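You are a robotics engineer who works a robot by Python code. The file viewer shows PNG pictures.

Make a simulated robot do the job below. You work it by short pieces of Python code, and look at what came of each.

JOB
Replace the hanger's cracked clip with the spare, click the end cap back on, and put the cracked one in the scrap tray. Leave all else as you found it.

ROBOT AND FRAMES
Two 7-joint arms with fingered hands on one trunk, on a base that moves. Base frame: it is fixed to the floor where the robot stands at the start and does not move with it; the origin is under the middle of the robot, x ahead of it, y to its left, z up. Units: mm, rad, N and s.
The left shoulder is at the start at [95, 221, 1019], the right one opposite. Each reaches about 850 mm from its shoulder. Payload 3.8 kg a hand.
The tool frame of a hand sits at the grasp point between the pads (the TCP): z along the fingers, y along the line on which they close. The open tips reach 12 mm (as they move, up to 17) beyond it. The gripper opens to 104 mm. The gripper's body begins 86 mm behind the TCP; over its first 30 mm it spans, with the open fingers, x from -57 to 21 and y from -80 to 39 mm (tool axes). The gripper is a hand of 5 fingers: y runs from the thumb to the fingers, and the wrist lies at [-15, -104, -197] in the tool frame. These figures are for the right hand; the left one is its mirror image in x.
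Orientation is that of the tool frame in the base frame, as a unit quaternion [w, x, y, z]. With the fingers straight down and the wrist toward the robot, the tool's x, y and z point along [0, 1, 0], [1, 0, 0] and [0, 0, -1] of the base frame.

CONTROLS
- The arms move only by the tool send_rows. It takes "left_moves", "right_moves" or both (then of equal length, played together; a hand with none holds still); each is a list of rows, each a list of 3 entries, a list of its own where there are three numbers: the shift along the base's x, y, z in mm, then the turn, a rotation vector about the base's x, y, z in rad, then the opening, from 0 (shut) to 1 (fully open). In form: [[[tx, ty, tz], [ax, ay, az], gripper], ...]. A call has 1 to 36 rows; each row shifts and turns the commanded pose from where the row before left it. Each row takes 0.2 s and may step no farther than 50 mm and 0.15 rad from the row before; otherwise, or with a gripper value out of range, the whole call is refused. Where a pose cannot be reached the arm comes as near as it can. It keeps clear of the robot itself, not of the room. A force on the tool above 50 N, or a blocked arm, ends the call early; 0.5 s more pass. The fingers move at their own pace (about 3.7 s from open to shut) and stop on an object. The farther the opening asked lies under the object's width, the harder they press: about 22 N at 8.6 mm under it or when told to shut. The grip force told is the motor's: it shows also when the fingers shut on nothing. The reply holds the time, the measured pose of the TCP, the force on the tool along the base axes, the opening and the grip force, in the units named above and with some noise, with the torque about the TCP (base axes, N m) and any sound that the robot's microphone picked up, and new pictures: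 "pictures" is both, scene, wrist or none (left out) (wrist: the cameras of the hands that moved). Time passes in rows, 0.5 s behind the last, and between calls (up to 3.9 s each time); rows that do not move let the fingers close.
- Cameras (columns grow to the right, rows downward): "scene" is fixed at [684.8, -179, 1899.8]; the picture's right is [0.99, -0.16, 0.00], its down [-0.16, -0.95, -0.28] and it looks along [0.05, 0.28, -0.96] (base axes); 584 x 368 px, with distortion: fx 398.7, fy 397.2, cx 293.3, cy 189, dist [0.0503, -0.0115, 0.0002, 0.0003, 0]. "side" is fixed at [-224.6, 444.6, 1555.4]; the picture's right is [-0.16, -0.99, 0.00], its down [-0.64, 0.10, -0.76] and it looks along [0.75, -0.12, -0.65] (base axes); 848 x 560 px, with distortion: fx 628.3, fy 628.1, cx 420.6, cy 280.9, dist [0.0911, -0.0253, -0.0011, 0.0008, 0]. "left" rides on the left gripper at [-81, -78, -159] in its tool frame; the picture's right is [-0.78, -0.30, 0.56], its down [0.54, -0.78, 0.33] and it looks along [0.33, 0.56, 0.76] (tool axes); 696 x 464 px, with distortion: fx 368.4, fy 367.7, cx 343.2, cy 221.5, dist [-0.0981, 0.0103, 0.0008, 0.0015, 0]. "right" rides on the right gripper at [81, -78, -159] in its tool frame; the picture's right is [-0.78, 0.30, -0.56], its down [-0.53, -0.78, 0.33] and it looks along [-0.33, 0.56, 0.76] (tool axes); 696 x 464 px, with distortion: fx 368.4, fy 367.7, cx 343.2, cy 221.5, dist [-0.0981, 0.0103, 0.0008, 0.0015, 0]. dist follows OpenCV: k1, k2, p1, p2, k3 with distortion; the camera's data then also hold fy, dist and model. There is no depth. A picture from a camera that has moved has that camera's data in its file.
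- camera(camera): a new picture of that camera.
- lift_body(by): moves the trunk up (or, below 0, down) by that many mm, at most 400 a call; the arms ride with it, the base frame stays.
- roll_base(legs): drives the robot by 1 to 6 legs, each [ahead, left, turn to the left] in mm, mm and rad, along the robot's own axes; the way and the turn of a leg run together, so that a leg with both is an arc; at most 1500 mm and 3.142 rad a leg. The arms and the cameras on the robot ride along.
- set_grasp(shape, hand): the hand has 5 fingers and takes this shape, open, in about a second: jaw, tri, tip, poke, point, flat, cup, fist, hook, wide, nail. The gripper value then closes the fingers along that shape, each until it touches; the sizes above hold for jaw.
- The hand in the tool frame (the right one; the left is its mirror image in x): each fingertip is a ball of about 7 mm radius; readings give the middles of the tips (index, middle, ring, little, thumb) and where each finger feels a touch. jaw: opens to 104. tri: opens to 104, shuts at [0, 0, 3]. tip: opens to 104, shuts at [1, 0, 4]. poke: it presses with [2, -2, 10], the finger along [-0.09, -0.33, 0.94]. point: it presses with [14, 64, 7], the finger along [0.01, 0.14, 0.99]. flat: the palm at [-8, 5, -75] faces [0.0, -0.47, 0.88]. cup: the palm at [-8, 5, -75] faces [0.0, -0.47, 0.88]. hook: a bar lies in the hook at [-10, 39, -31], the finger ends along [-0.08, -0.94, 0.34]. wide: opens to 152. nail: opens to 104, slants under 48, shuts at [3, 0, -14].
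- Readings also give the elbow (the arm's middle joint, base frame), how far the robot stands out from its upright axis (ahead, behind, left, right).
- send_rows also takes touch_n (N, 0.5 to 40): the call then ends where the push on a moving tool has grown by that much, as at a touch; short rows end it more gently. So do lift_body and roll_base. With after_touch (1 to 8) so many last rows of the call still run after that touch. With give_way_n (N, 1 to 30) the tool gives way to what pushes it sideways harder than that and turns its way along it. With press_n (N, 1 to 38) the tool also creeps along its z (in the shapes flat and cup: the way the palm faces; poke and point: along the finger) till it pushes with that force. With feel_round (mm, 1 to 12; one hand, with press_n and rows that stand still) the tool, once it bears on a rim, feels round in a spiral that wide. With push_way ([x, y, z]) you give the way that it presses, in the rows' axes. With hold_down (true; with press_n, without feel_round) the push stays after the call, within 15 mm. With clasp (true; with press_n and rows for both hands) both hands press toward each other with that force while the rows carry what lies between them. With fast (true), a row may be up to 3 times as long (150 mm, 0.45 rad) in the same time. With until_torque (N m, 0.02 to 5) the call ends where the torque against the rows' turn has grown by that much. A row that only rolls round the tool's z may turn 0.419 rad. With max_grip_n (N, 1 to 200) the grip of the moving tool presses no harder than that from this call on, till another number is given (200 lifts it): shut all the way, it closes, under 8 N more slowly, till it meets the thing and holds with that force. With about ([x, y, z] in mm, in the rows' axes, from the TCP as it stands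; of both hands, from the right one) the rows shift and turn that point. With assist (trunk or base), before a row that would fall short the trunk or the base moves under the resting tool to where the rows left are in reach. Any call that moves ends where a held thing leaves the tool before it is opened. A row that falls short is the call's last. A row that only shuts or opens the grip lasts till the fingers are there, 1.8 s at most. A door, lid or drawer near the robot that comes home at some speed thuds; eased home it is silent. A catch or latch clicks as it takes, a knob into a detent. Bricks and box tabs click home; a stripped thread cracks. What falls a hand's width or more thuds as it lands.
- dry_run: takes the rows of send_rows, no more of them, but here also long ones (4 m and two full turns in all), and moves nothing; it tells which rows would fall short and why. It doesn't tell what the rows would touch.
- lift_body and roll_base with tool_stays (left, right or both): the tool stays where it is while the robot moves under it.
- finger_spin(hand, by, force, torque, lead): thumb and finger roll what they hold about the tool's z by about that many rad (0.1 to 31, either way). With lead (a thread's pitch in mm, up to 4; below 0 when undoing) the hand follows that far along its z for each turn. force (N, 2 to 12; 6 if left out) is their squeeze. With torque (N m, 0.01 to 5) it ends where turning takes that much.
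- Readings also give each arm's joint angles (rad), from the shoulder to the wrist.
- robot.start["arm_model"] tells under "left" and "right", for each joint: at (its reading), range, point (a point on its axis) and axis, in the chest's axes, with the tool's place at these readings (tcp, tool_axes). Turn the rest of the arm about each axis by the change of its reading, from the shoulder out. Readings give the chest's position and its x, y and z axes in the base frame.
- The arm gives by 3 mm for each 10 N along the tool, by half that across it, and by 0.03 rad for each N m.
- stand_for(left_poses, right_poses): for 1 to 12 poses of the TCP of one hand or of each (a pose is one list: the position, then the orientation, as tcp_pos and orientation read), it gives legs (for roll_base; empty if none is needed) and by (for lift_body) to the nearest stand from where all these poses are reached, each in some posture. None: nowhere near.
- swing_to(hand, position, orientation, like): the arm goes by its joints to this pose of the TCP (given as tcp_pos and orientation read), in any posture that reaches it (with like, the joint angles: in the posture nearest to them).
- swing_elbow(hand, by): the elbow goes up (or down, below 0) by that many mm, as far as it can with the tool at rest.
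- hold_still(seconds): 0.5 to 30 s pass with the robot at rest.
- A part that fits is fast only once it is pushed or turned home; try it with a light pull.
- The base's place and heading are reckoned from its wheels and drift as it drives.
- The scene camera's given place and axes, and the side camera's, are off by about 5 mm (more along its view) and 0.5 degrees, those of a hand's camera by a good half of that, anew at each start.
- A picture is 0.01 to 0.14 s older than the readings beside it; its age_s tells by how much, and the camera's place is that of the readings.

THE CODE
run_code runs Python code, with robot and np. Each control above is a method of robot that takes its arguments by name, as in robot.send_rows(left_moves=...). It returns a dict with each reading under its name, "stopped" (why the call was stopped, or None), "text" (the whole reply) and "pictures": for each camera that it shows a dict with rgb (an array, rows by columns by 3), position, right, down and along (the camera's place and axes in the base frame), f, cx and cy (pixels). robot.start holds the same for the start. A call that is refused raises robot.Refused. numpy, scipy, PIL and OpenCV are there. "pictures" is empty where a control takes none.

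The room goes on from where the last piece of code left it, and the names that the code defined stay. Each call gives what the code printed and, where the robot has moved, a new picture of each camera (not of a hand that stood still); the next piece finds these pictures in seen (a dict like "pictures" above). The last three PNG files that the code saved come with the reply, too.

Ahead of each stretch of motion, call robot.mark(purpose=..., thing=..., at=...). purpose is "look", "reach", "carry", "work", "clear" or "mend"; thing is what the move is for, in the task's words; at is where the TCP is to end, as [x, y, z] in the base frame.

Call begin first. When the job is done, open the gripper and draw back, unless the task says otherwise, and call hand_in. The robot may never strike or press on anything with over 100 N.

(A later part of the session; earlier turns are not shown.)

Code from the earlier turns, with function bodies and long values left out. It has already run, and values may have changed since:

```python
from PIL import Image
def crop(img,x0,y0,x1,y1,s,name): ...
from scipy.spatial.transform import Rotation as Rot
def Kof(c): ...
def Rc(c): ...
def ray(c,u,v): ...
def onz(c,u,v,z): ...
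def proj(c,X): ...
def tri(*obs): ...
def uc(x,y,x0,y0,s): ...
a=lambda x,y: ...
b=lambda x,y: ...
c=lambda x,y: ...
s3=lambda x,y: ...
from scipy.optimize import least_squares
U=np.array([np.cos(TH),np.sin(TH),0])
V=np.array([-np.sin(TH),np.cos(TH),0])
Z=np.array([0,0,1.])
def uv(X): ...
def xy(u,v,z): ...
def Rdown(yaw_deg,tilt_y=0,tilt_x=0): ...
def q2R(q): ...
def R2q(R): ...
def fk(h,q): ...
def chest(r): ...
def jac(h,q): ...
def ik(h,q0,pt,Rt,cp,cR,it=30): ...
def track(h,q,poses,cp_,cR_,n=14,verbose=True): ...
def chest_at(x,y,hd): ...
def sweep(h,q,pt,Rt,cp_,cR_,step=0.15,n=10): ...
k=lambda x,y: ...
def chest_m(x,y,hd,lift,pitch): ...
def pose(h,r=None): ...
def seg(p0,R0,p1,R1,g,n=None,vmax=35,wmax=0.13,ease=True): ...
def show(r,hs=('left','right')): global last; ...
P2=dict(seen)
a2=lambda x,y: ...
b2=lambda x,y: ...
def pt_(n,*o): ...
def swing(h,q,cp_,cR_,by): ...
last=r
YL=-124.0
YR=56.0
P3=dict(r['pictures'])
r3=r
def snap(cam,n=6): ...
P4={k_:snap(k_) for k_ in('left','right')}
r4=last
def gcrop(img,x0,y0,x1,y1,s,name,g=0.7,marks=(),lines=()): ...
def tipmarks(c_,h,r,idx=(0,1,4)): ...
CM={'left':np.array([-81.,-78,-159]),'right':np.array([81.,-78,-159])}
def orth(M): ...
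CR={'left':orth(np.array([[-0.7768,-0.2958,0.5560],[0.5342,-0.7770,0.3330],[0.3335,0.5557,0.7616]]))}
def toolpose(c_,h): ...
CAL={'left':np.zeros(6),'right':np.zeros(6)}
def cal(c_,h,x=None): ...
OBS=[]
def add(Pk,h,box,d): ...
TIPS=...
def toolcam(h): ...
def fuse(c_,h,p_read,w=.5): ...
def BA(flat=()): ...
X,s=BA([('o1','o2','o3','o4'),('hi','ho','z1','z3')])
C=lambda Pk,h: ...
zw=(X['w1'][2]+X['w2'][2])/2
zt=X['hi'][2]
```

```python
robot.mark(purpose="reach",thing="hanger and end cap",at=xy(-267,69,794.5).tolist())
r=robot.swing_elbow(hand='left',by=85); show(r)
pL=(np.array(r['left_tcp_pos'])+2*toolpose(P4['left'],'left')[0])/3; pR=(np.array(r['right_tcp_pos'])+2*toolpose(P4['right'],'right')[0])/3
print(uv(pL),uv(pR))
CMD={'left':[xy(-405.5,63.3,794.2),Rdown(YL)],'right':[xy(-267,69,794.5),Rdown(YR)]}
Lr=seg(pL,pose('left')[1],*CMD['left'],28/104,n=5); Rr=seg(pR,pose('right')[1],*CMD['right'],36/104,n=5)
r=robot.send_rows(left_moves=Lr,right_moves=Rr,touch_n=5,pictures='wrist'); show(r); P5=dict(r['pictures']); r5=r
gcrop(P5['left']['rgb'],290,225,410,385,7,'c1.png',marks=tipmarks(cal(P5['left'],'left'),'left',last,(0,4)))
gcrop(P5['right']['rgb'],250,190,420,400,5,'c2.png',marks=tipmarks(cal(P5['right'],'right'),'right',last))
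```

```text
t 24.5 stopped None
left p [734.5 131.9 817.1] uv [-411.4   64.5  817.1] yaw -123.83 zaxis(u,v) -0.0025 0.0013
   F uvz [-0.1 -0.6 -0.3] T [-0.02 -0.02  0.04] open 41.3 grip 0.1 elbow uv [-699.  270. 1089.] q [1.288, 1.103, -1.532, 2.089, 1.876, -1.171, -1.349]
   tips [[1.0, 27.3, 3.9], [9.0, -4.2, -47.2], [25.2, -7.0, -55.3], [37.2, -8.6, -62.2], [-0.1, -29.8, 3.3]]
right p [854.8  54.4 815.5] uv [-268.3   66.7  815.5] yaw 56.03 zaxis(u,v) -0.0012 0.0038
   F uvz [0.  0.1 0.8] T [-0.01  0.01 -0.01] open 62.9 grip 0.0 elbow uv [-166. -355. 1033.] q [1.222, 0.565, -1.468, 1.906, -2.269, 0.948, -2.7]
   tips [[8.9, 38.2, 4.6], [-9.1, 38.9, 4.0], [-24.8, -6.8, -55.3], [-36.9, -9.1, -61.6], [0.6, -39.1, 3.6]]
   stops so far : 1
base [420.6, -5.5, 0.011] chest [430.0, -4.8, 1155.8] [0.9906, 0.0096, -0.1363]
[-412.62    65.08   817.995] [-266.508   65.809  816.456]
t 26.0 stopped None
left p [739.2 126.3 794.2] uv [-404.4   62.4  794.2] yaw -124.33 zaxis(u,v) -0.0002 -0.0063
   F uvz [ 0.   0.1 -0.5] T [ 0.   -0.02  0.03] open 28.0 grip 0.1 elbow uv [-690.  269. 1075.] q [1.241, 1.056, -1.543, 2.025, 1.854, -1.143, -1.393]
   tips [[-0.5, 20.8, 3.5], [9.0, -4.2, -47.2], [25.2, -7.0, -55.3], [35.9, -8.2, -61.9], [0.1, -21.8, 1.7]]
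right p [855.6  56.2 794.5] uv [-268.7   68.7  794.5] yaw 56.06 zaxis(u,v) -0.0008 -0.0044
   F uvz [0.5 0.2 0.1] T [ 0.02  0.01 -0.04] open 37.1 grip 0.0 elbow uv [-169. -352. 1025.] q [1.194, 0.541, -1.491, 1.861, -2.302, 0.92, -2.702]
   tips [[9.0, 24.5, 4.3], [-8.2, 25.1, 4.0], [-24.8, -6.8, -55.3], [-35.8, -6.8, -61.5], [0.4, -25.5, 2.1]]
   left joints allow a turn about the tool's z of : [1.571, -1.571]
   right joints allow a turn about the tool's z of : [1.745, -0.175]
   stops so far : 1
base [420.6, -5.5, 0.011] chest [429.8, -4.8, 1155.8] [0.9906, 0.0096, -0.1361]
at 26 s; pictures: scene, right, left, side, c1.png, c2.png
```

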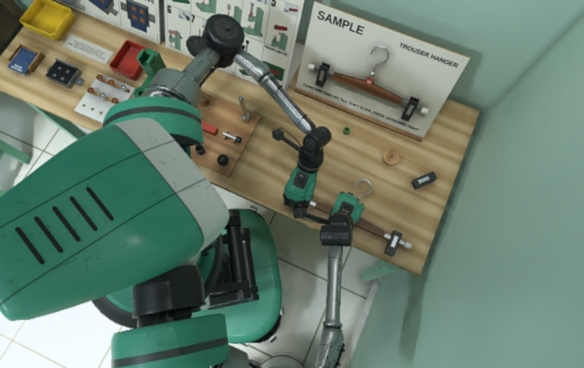

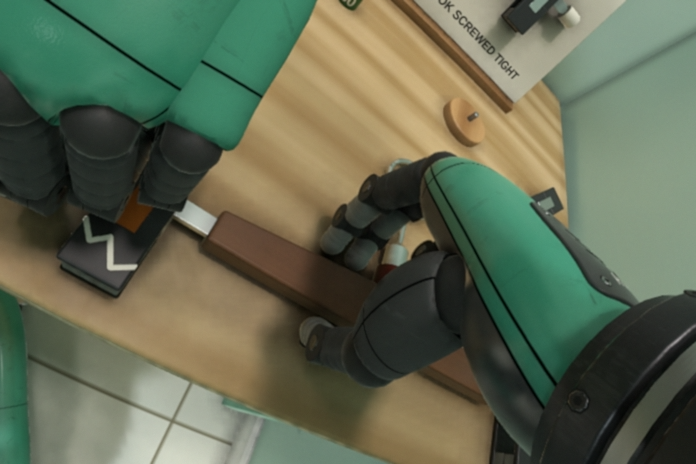

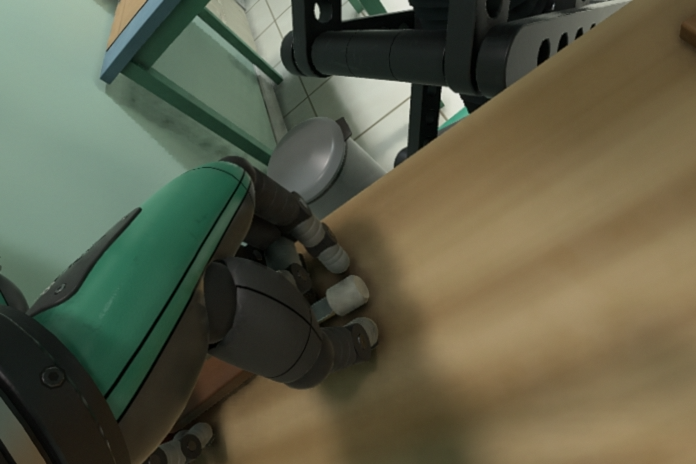

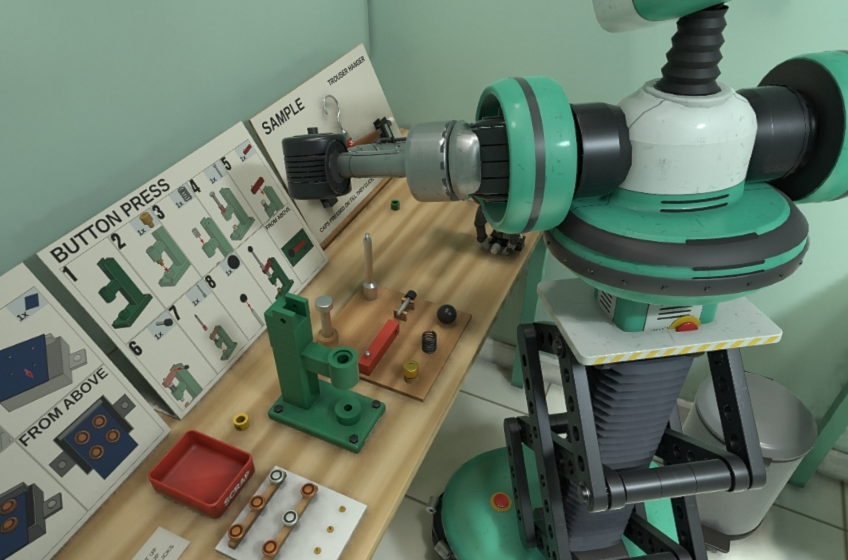

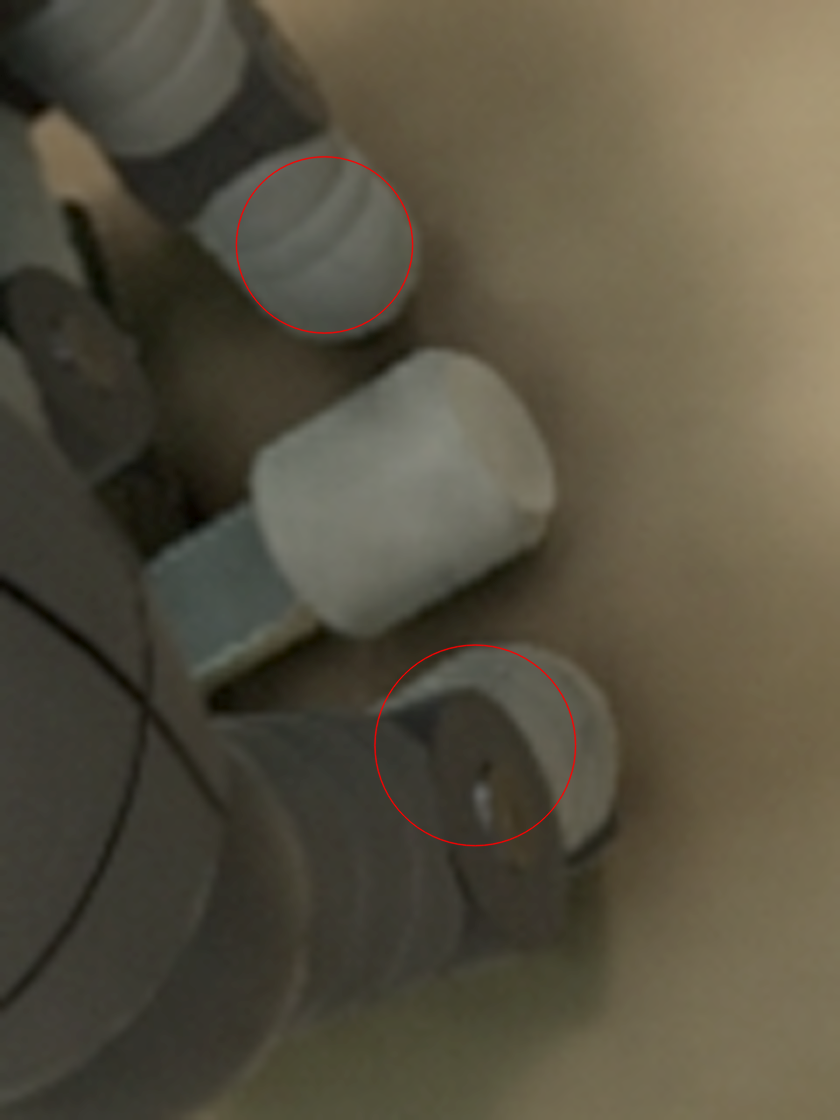

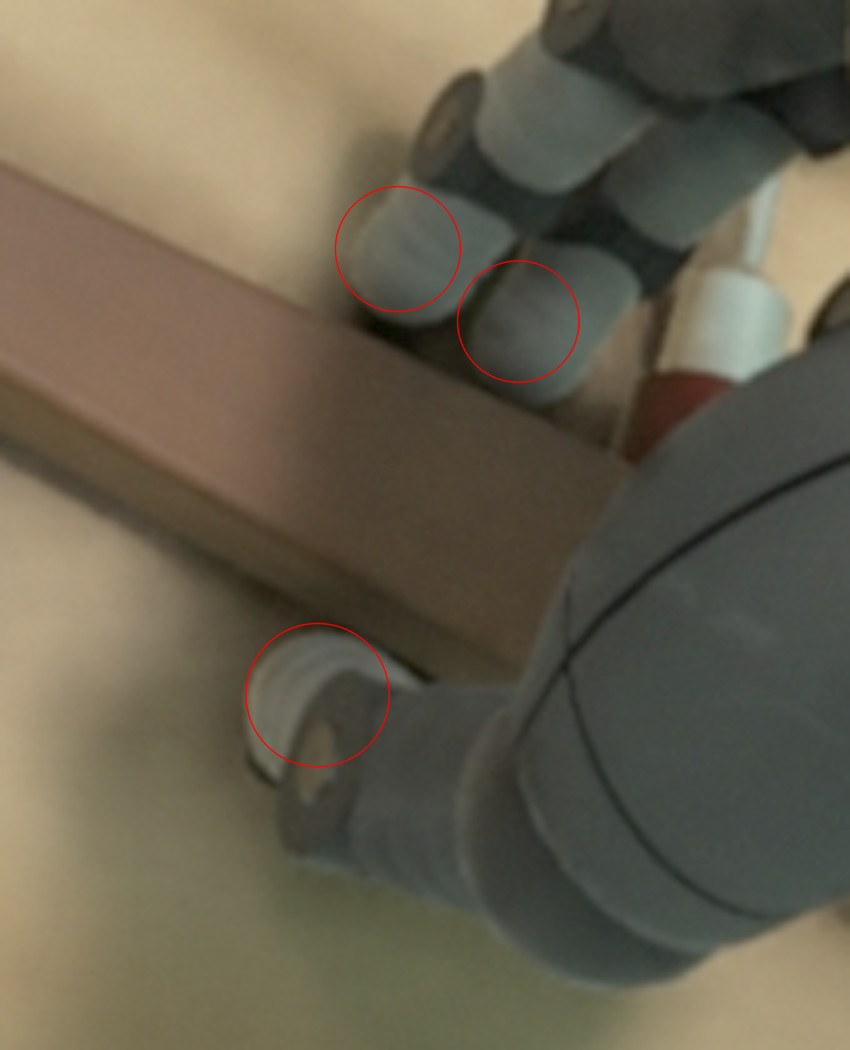

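```python
Z3=[0,0,0]
robot.mark(purpose="reach",thing="hanger",at=CMD['right'][0].tolist())
r=robot.send_rows(right_moves=[[Z3,Z3,0.0]]*3); show(r); r6=r
P6={k_:snap(k_,4) for k_ in('left','right')}
def side2(A,B,box,s,name,g=.7):
    x0,y0,x1,y1=box; im=np.hstack([A['rgb'][y0:y1,x0:x1],B['rgb'][y0:y1,x0:x1]]); gcrop(im,0,0,im.shape[1],im.shape[0],s,name,g)
side2(P5['left'],P6['left'],(295,235,395,365),7,'c1.png')
side2(P5['right'],P6['right'],(40,190,420,380),2,'c2.png')
print(uv(toolpose(P5['left'],'left')[0]),uv(toolpose(P6['left'],'left')[0]))
```

```text
t 28.1 stopped None
left p [739.1 126.5 794.3] uv [-404.6   62.5  794.3] yaw -124.30 zaxis(u,v) -0.0008 -0.0044
   F uvz [-0.2 -0.9 -0.1] T [ 0.02 -0.01  0.  ] open 28.0 grip 0.0 elbow uv [-690.  269. 1075.] q [1.241, 1.058, -1.543, 2.026, 1.854, -1.143, -1.393]
   tips [[-0.5, 20.8, 3.5], [9.0, -4.2, -47.2], [25.2, -7.0, -55.3], [35.9, -8.2, -61.9], [0.1, -21.8, 1.7]]
right p [855.5  56.4 794.6] uv [-268.8   68.8  794.6] yaw 56.06 zaxis(u,v) -0.0008 -0.0044
   F uvz [-0.1 -0.3  0.4] T [-0.04 -0.03  0.05] open 19.6 grip 22.0 elbow uv [-169. -352. 1025.] q [1.194, 0.541, -1.491, 1.861, -2.302, 0.918, -2.704]
   tips [[8.5, 14.2, 3.4], [-8.9, 16.0, 2.4], [-25.9, -6.9, -63.1], [-35.8, -6.6, -69.6], [0.5, -20.8, 3.0]]
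   left_mean force : [-0.13, -0.16, 0.03]
   right_mean force : [0.09, 0.03, -0.17]
   right_touch : [[7.2, 10.1, 3.1], [-8.9, 12.2, 2.8], None, None, [0.2, -16.0, 2.3]]
   right joints allow a turn about the tool's z of : [1.745, -0.175]
   stops so far : 1
base [420.6, -5.5, 0.011] chest [429.7, -4.7, 1155.9] [0.9907, 0.0096, -0.136]
[-406.313   62.47   794.113] [-406.57    62.546  794.227]
at 28 s; pictures: scene, right, side, c1.png, c2.png
```

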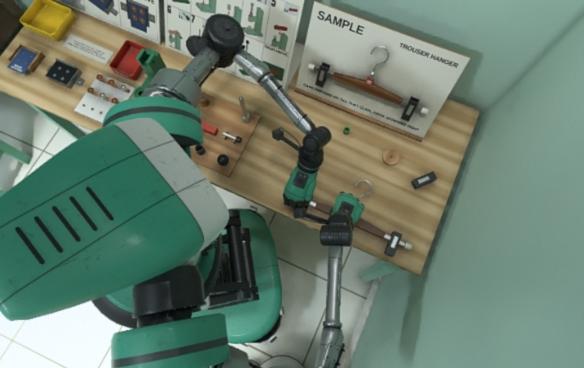

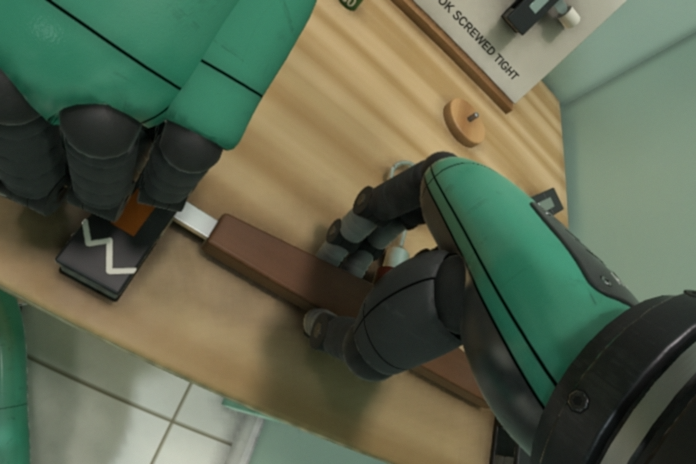

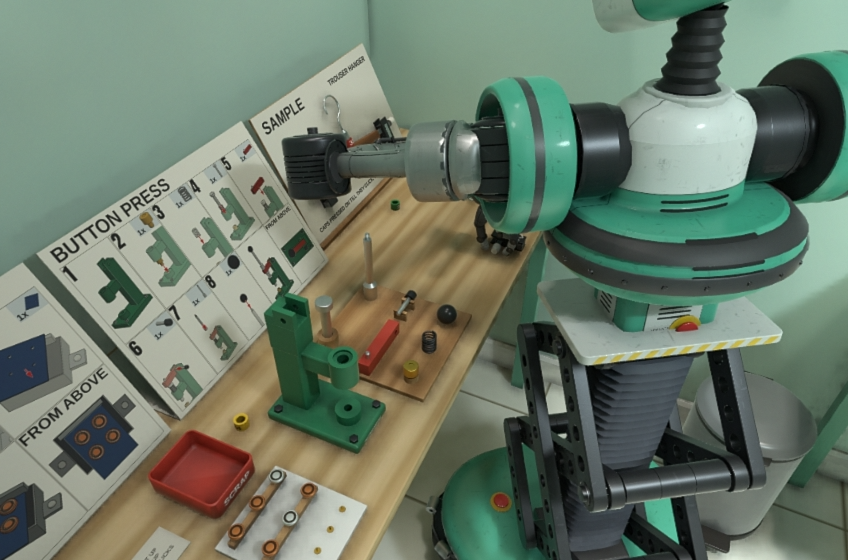

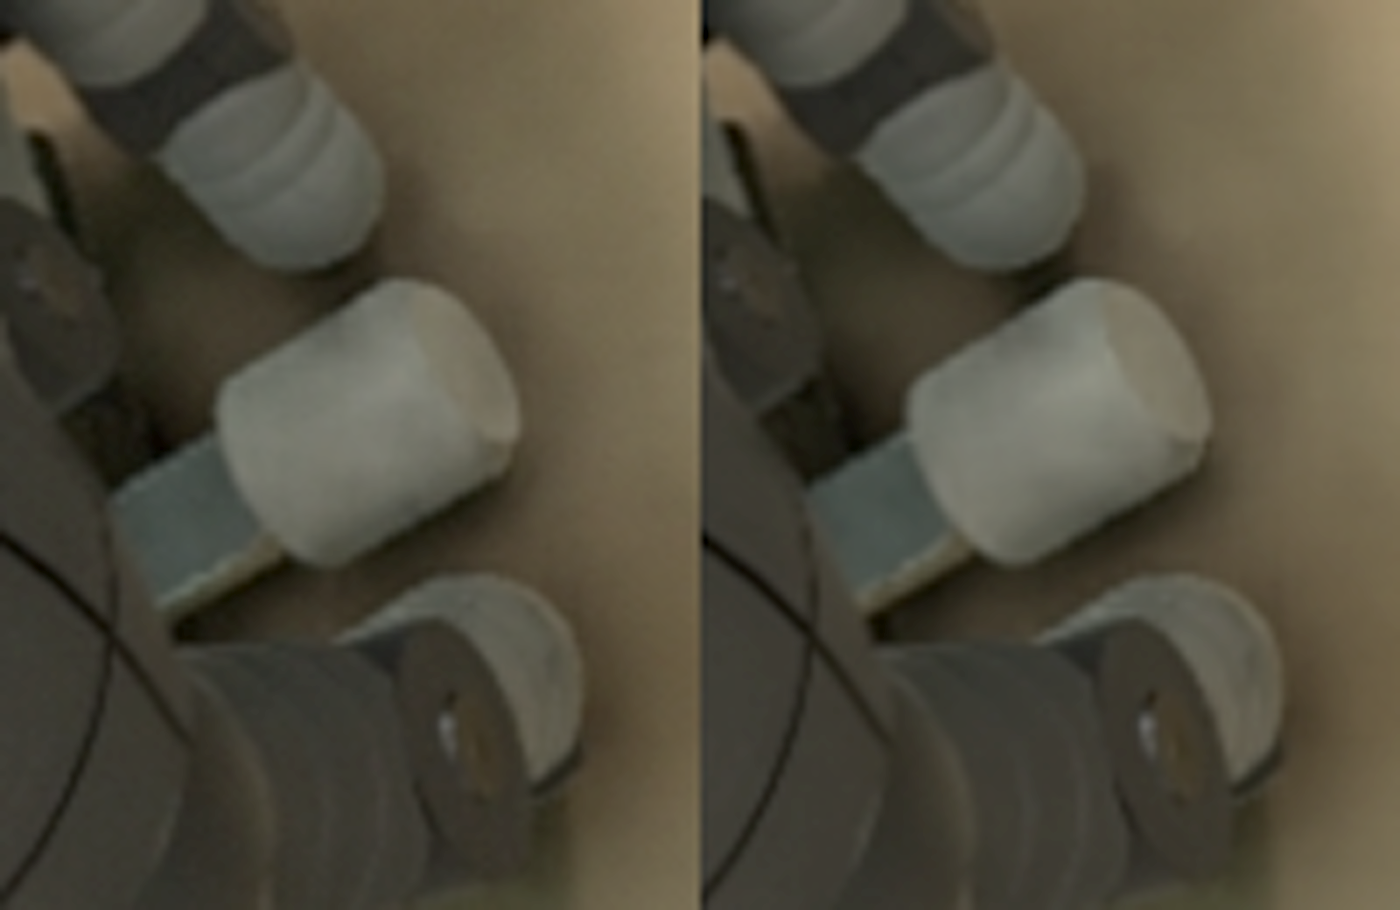

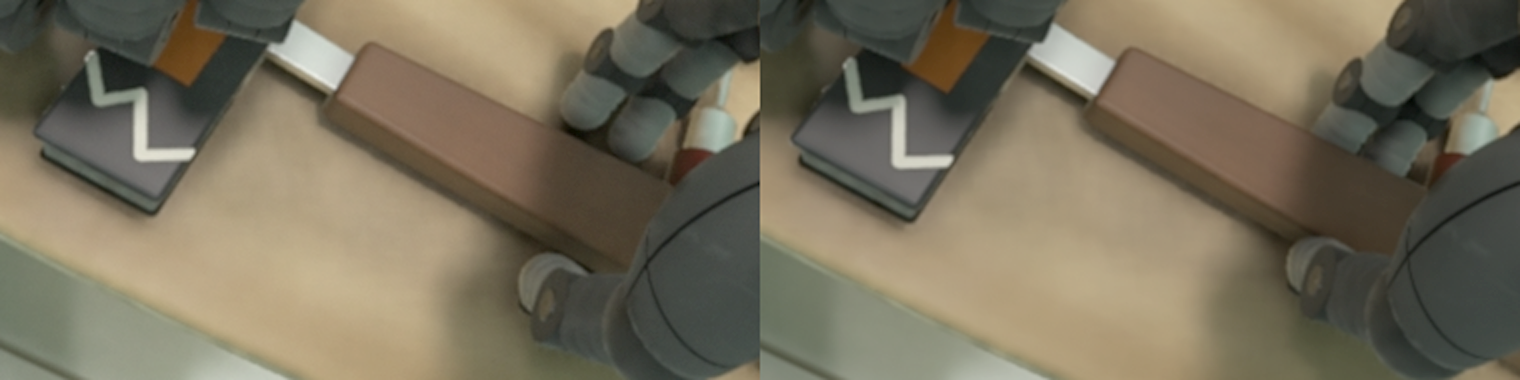

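```python
def d3(du,dv,dz): return (du*U+dv*V+dz*Z)
def run(h,rows,**kw):
    r=robot.send_rows(**{h+'_moves':rows},**kw)
    if r['stopped']: CMD[h]=list(pose(h,r))
    else:
        for t,w,g in rows: CMD[h][0]=CMD[h][0]+np.array(t); CMD[h][1]=Rot.from_rotvec(w).as_matrix()@CMD[h][1]
    show(r); print('CMD',np.round(uv(CMD[h][0]),1)); return r
robot.mark(purpose="reach",thing="end cap",at=CMD['left'][0].tolist())
r=run('left',[[d3(.8,0,-.7).tolist(),Z3,28/104],[Z3,Z3,0.0],[Z3,Z3,0.0],[Z3,Z3,0.0]]); r7=r
P7={k_:snap(k_,4) for k_ in('left','right')}
side2(P6['left'],P7['left'],(295,235,395,365),7,'c1.png')
```

```text
t 30.2 stopped None
left p [740.2 126.2 793.1] uv [-403.5   62.9  793.1] yaw -124.19 zaxis(u,v) -0.0002 -0.0063
   F uvz [ 0.8 -0.5  0.5] T [ 0.04 -0.04  0.  ] open 9.6 grip 9.6 elbow uv [-687.  268. 1074.] q [1.241, 1.052, -1.543, 2.021, 1.854, -1.143, -1.393]
   tips [[-0.5, 11.4, 4.1], [8.5, -3.2, -55.5], [25.1, -6.6, -62.8], [35.9, -6.3, -67.4], [0.5, -11.2, 2.3]]
right p [855.5  55.7 793.6] uv [-268.5   68.2  793.6] yaw 56.17 zaxis(u,v) 0.0006 -0.0019
   F uvz [-2.5 -0.8  1.7] T [-0.   -0.01  0.04] open 19.5 grip 22.0 elbow uv [-169. -350. 1024.] q [1.196, 0.543, -1.491, 1.862, -2.3, 0.92, -2.704]
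   tips [[8.5, 14.2, 3.4], [-8.9, 16.0, 2.4], [-24.8, -5.2, -65.0], [-36.3, -5.9, -70.3], [0.2, -20.4, 3.1]]
   left_mean force : [1.1, -0.15, -0.21]
   left_touch : [[-1.9, 7.7, 2.4], None, None, None, [-1.0, -8.2, 1.0]]
   right_mean force : [-1.19, -0.53, 2.27]
   right_touch : [[6.5, 10.1, 2.5], [-9.7, 12.8, 3.2], None, None, [0.5, -16.1, 2.4]]
   left joints allow a turn about the tool's z of : [1.571, -1.571]
   stops so far : 1
base [420.6, -5.5, 0.011] chest [429.5, -4.7, 1155.9] [0.9907, 0.0096, -0.1358]
CMD [-404.7   63.3  793.5]
at 30 s; pictures: scene, left, side, c1.png
```

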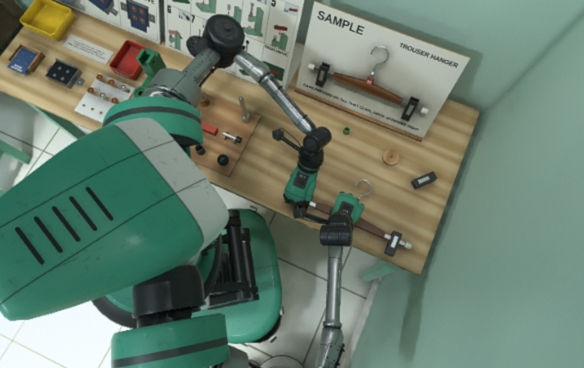

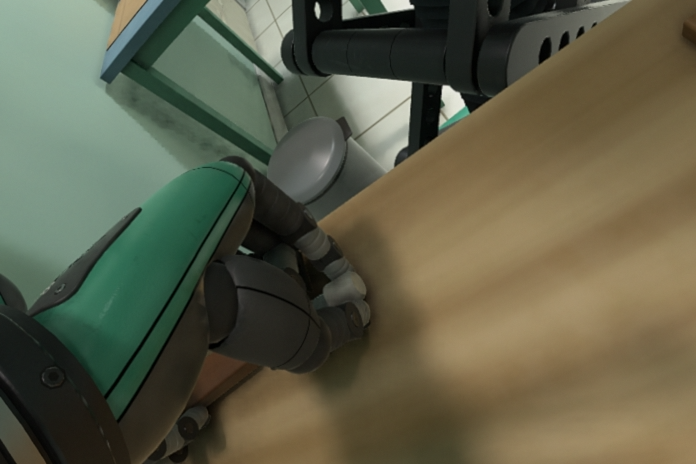

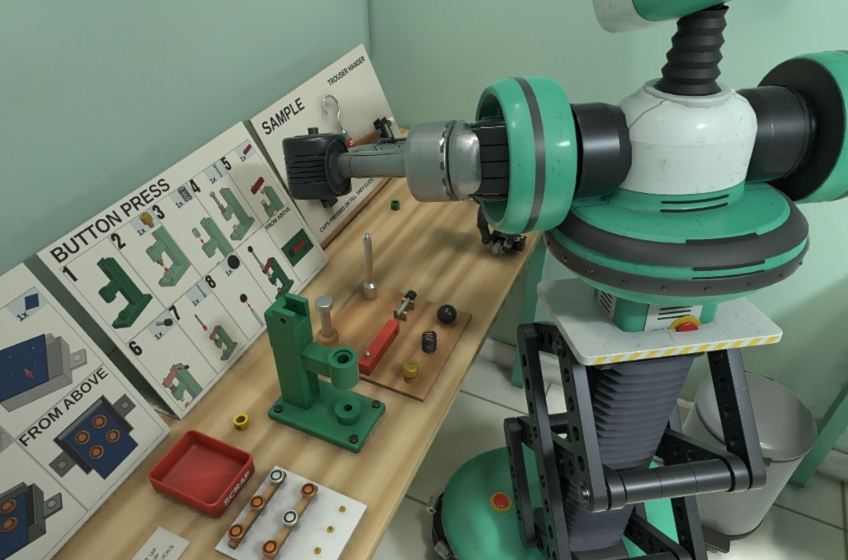

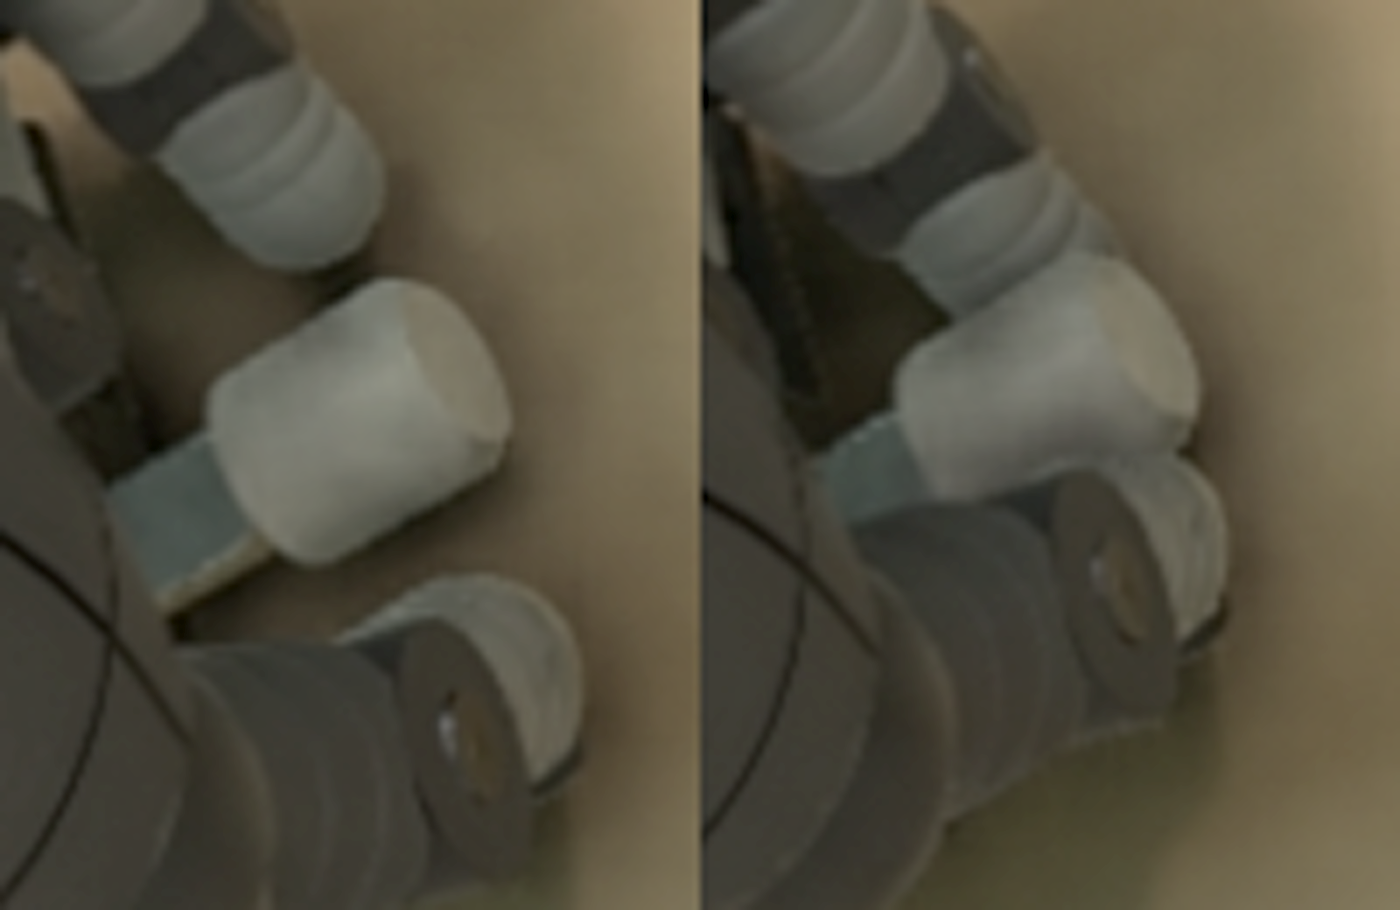

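```python
AX=Rdown(YL)[:,0]; AY=np.cross(Z,AX)
def h3(a,b,c): return (a*AX+b*AY+c*Z).tolist()
robot.mark(purpose="work",thing="end cap",at=(CMD['left'][0]-18*AX).tolist())
r=run('left',[[h3(-1,0,0),Z3,0.0]]*5); r8=r
P8={k_:snap(k_,4) for k_ in('left','right')}
side2(P7['left'],P8['left'],(295,235,395,365),7,'c1.png')
side2(P7['right'],P8['right'],(40,190,420,380),2,'c2.png')
```

```text
t 31.7 stopped None
left p [737.9 129.6 792.1] uv [-407.3   64.4  792.1] yaw -124.19 zaxis(u,v) 0.0011 -0.0038
   F uvz [2.8 1.2 0.2] T [0.02 0.   0.02] open 10.4 grip 22.0 elbow uv [-694.  271. 1080.] q [1.236, 1.066, -1.543, 2.032, 1.85, -1.14, -1.395]
   tips [[-1.5, 10.5, 2.7], [8.8, -1.8, -58.9], [25.2, -3.8, -65.8], [36.9, -6.3, -70.1], [1.1, -11.3, 3.1]]
right p [854.6  58.4 795.2] uv [-270.7   70.   795.2] yaw 56.28 zaxis(u,v) -0.0019 -0.0006
   F uvz [-3.  -1.1  2.6] T [-0.04  0.04  0.07] open 19.0 grip 22.0 elbow uv [-168. -352. 1026.] q [1.196, 0.541, -1.491, 1.866, -2.3, 0.92, -2.702]
   tips [[8.5, 14.2, 3.4], [-8.9, 16.0, 2.4], [-25.1, -4.2, -66.1], [-36.3, -5.9, -70.3], [0.5, -20.6, 2.8]]
   left_touch : [[-1.8, 7.8, 2.3], None, None, None, [-0.8, -7.8, 1.3]]
   right_touch : [[7.2, 9.6, 3.1], [-9.9, 11.7, 2.1], None, None, [-0.1, -16.5, 2.6]]
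   left joints allow a turn about the tool's z of : [1.571, -1.571]
   stops so far : 1
base [420.6, -5.5, 0.011] chest [430.0, -5.7, 1157.0] [0.9907, 0.0096, -0.1357]
CMD [-409.7   63.3  793.5]
at 32 s; pictures: scene, side, c1.png, c2.png
```

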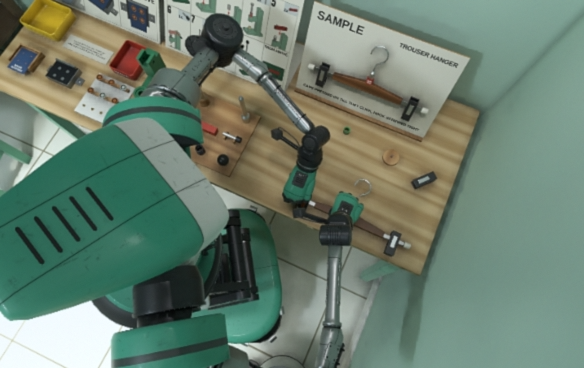

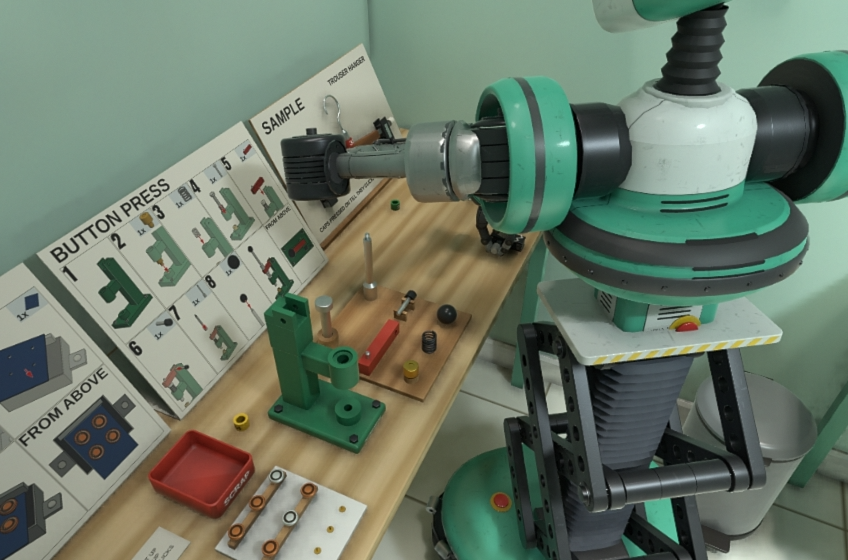

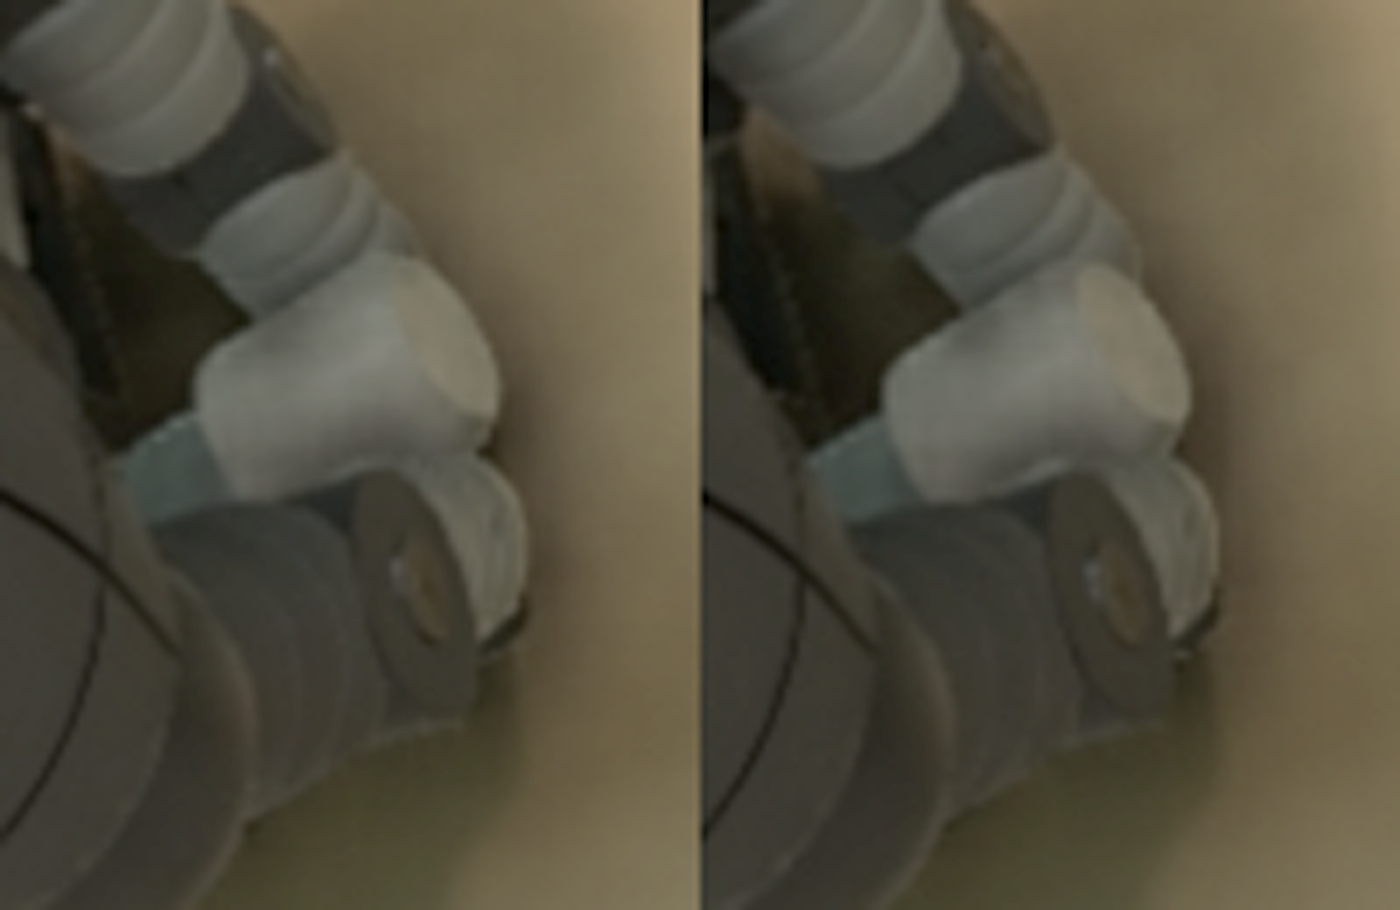

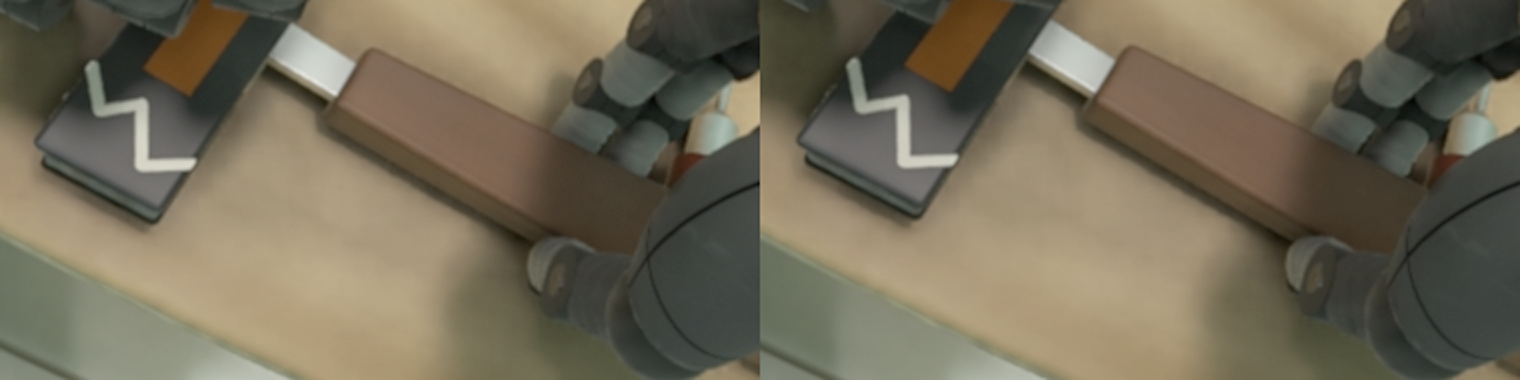

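```python
r=run('left',[[h3(-1.25,0,0),Z3,0.0]]*8); r9=r
P9={k_:snap(k_,4) for k_ in('left','right')}
side2(P8['left'],P9['left'],(295,235,395,365),7,'c1.png')
side2(P8['right'],P9['right'],(20,130,420,380),2,'c2.png')
```

```text
t 33.6 stopped None
left p [727.5 134.5 792. ] uv [-418.7   62.7  792. ] yaw -124.19 zaxis(u,v) 0.0011 -0.0038
   F uvz [0.4 0.1 0.1] T [ 0.   -0.02 -0.01] open 12.4 grip 9.9 elbow uv [-704.  268. 1081.] q [1.227, 1.105, -1.543, 2.073, 1.841, -1.131, -1.395]
   tips [[-1.3, 12.0, 2.3], [8.8, -1.8, -58.9], [25.2, -3.8, -65.8], [37.6, -4.6, -70.6], [-1.7, -11.5, 1.6]]
right p [857.3  56.5 794.3] uv [-267.4   69.9  794.3] yaw 56.17 zaxis(u,v) 0.0012 -0.0038
   F uvz [0.3 0.1 0.5] T [-0.01 -0.01 -0.05] open 18.9 grip 22.5 elbow uv [-170. -353. 1024.] q [1.194, 0.543, -1.491, 1.862, -2.302, 0.918, -2.702]
   tips [[8.5, 14.2, 3.4], [-9.1, 15.4, 4.3], [-25.1, -4.2, -66.1], [-36.3, -5.9, -70.3], [-1.2, -19.1, 1.2]]
   left_touch : [[-1.8, 8.7, 1.5], None, None, None, [-2.6, -6.7, 0.5]]
   right_touch : [[6.5, 9.6, 4.1], [-10.0, 12.5, 3.6], None, None, [-1.2, -16.4, 3.1]]
   left joints allow a turn about the tool's z of : [2.618, -1.396]
   heard : pop
   stops so far : 1
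base [420.6, -5.5, 0.011] chest [430.3, -5.8, 1157.0] [0.9907, 0.0095, -0.136]
CMD [-419.7   63.4  793.5]
at 34 s; pictures: scene, left, side, c1.png, c2.png
```

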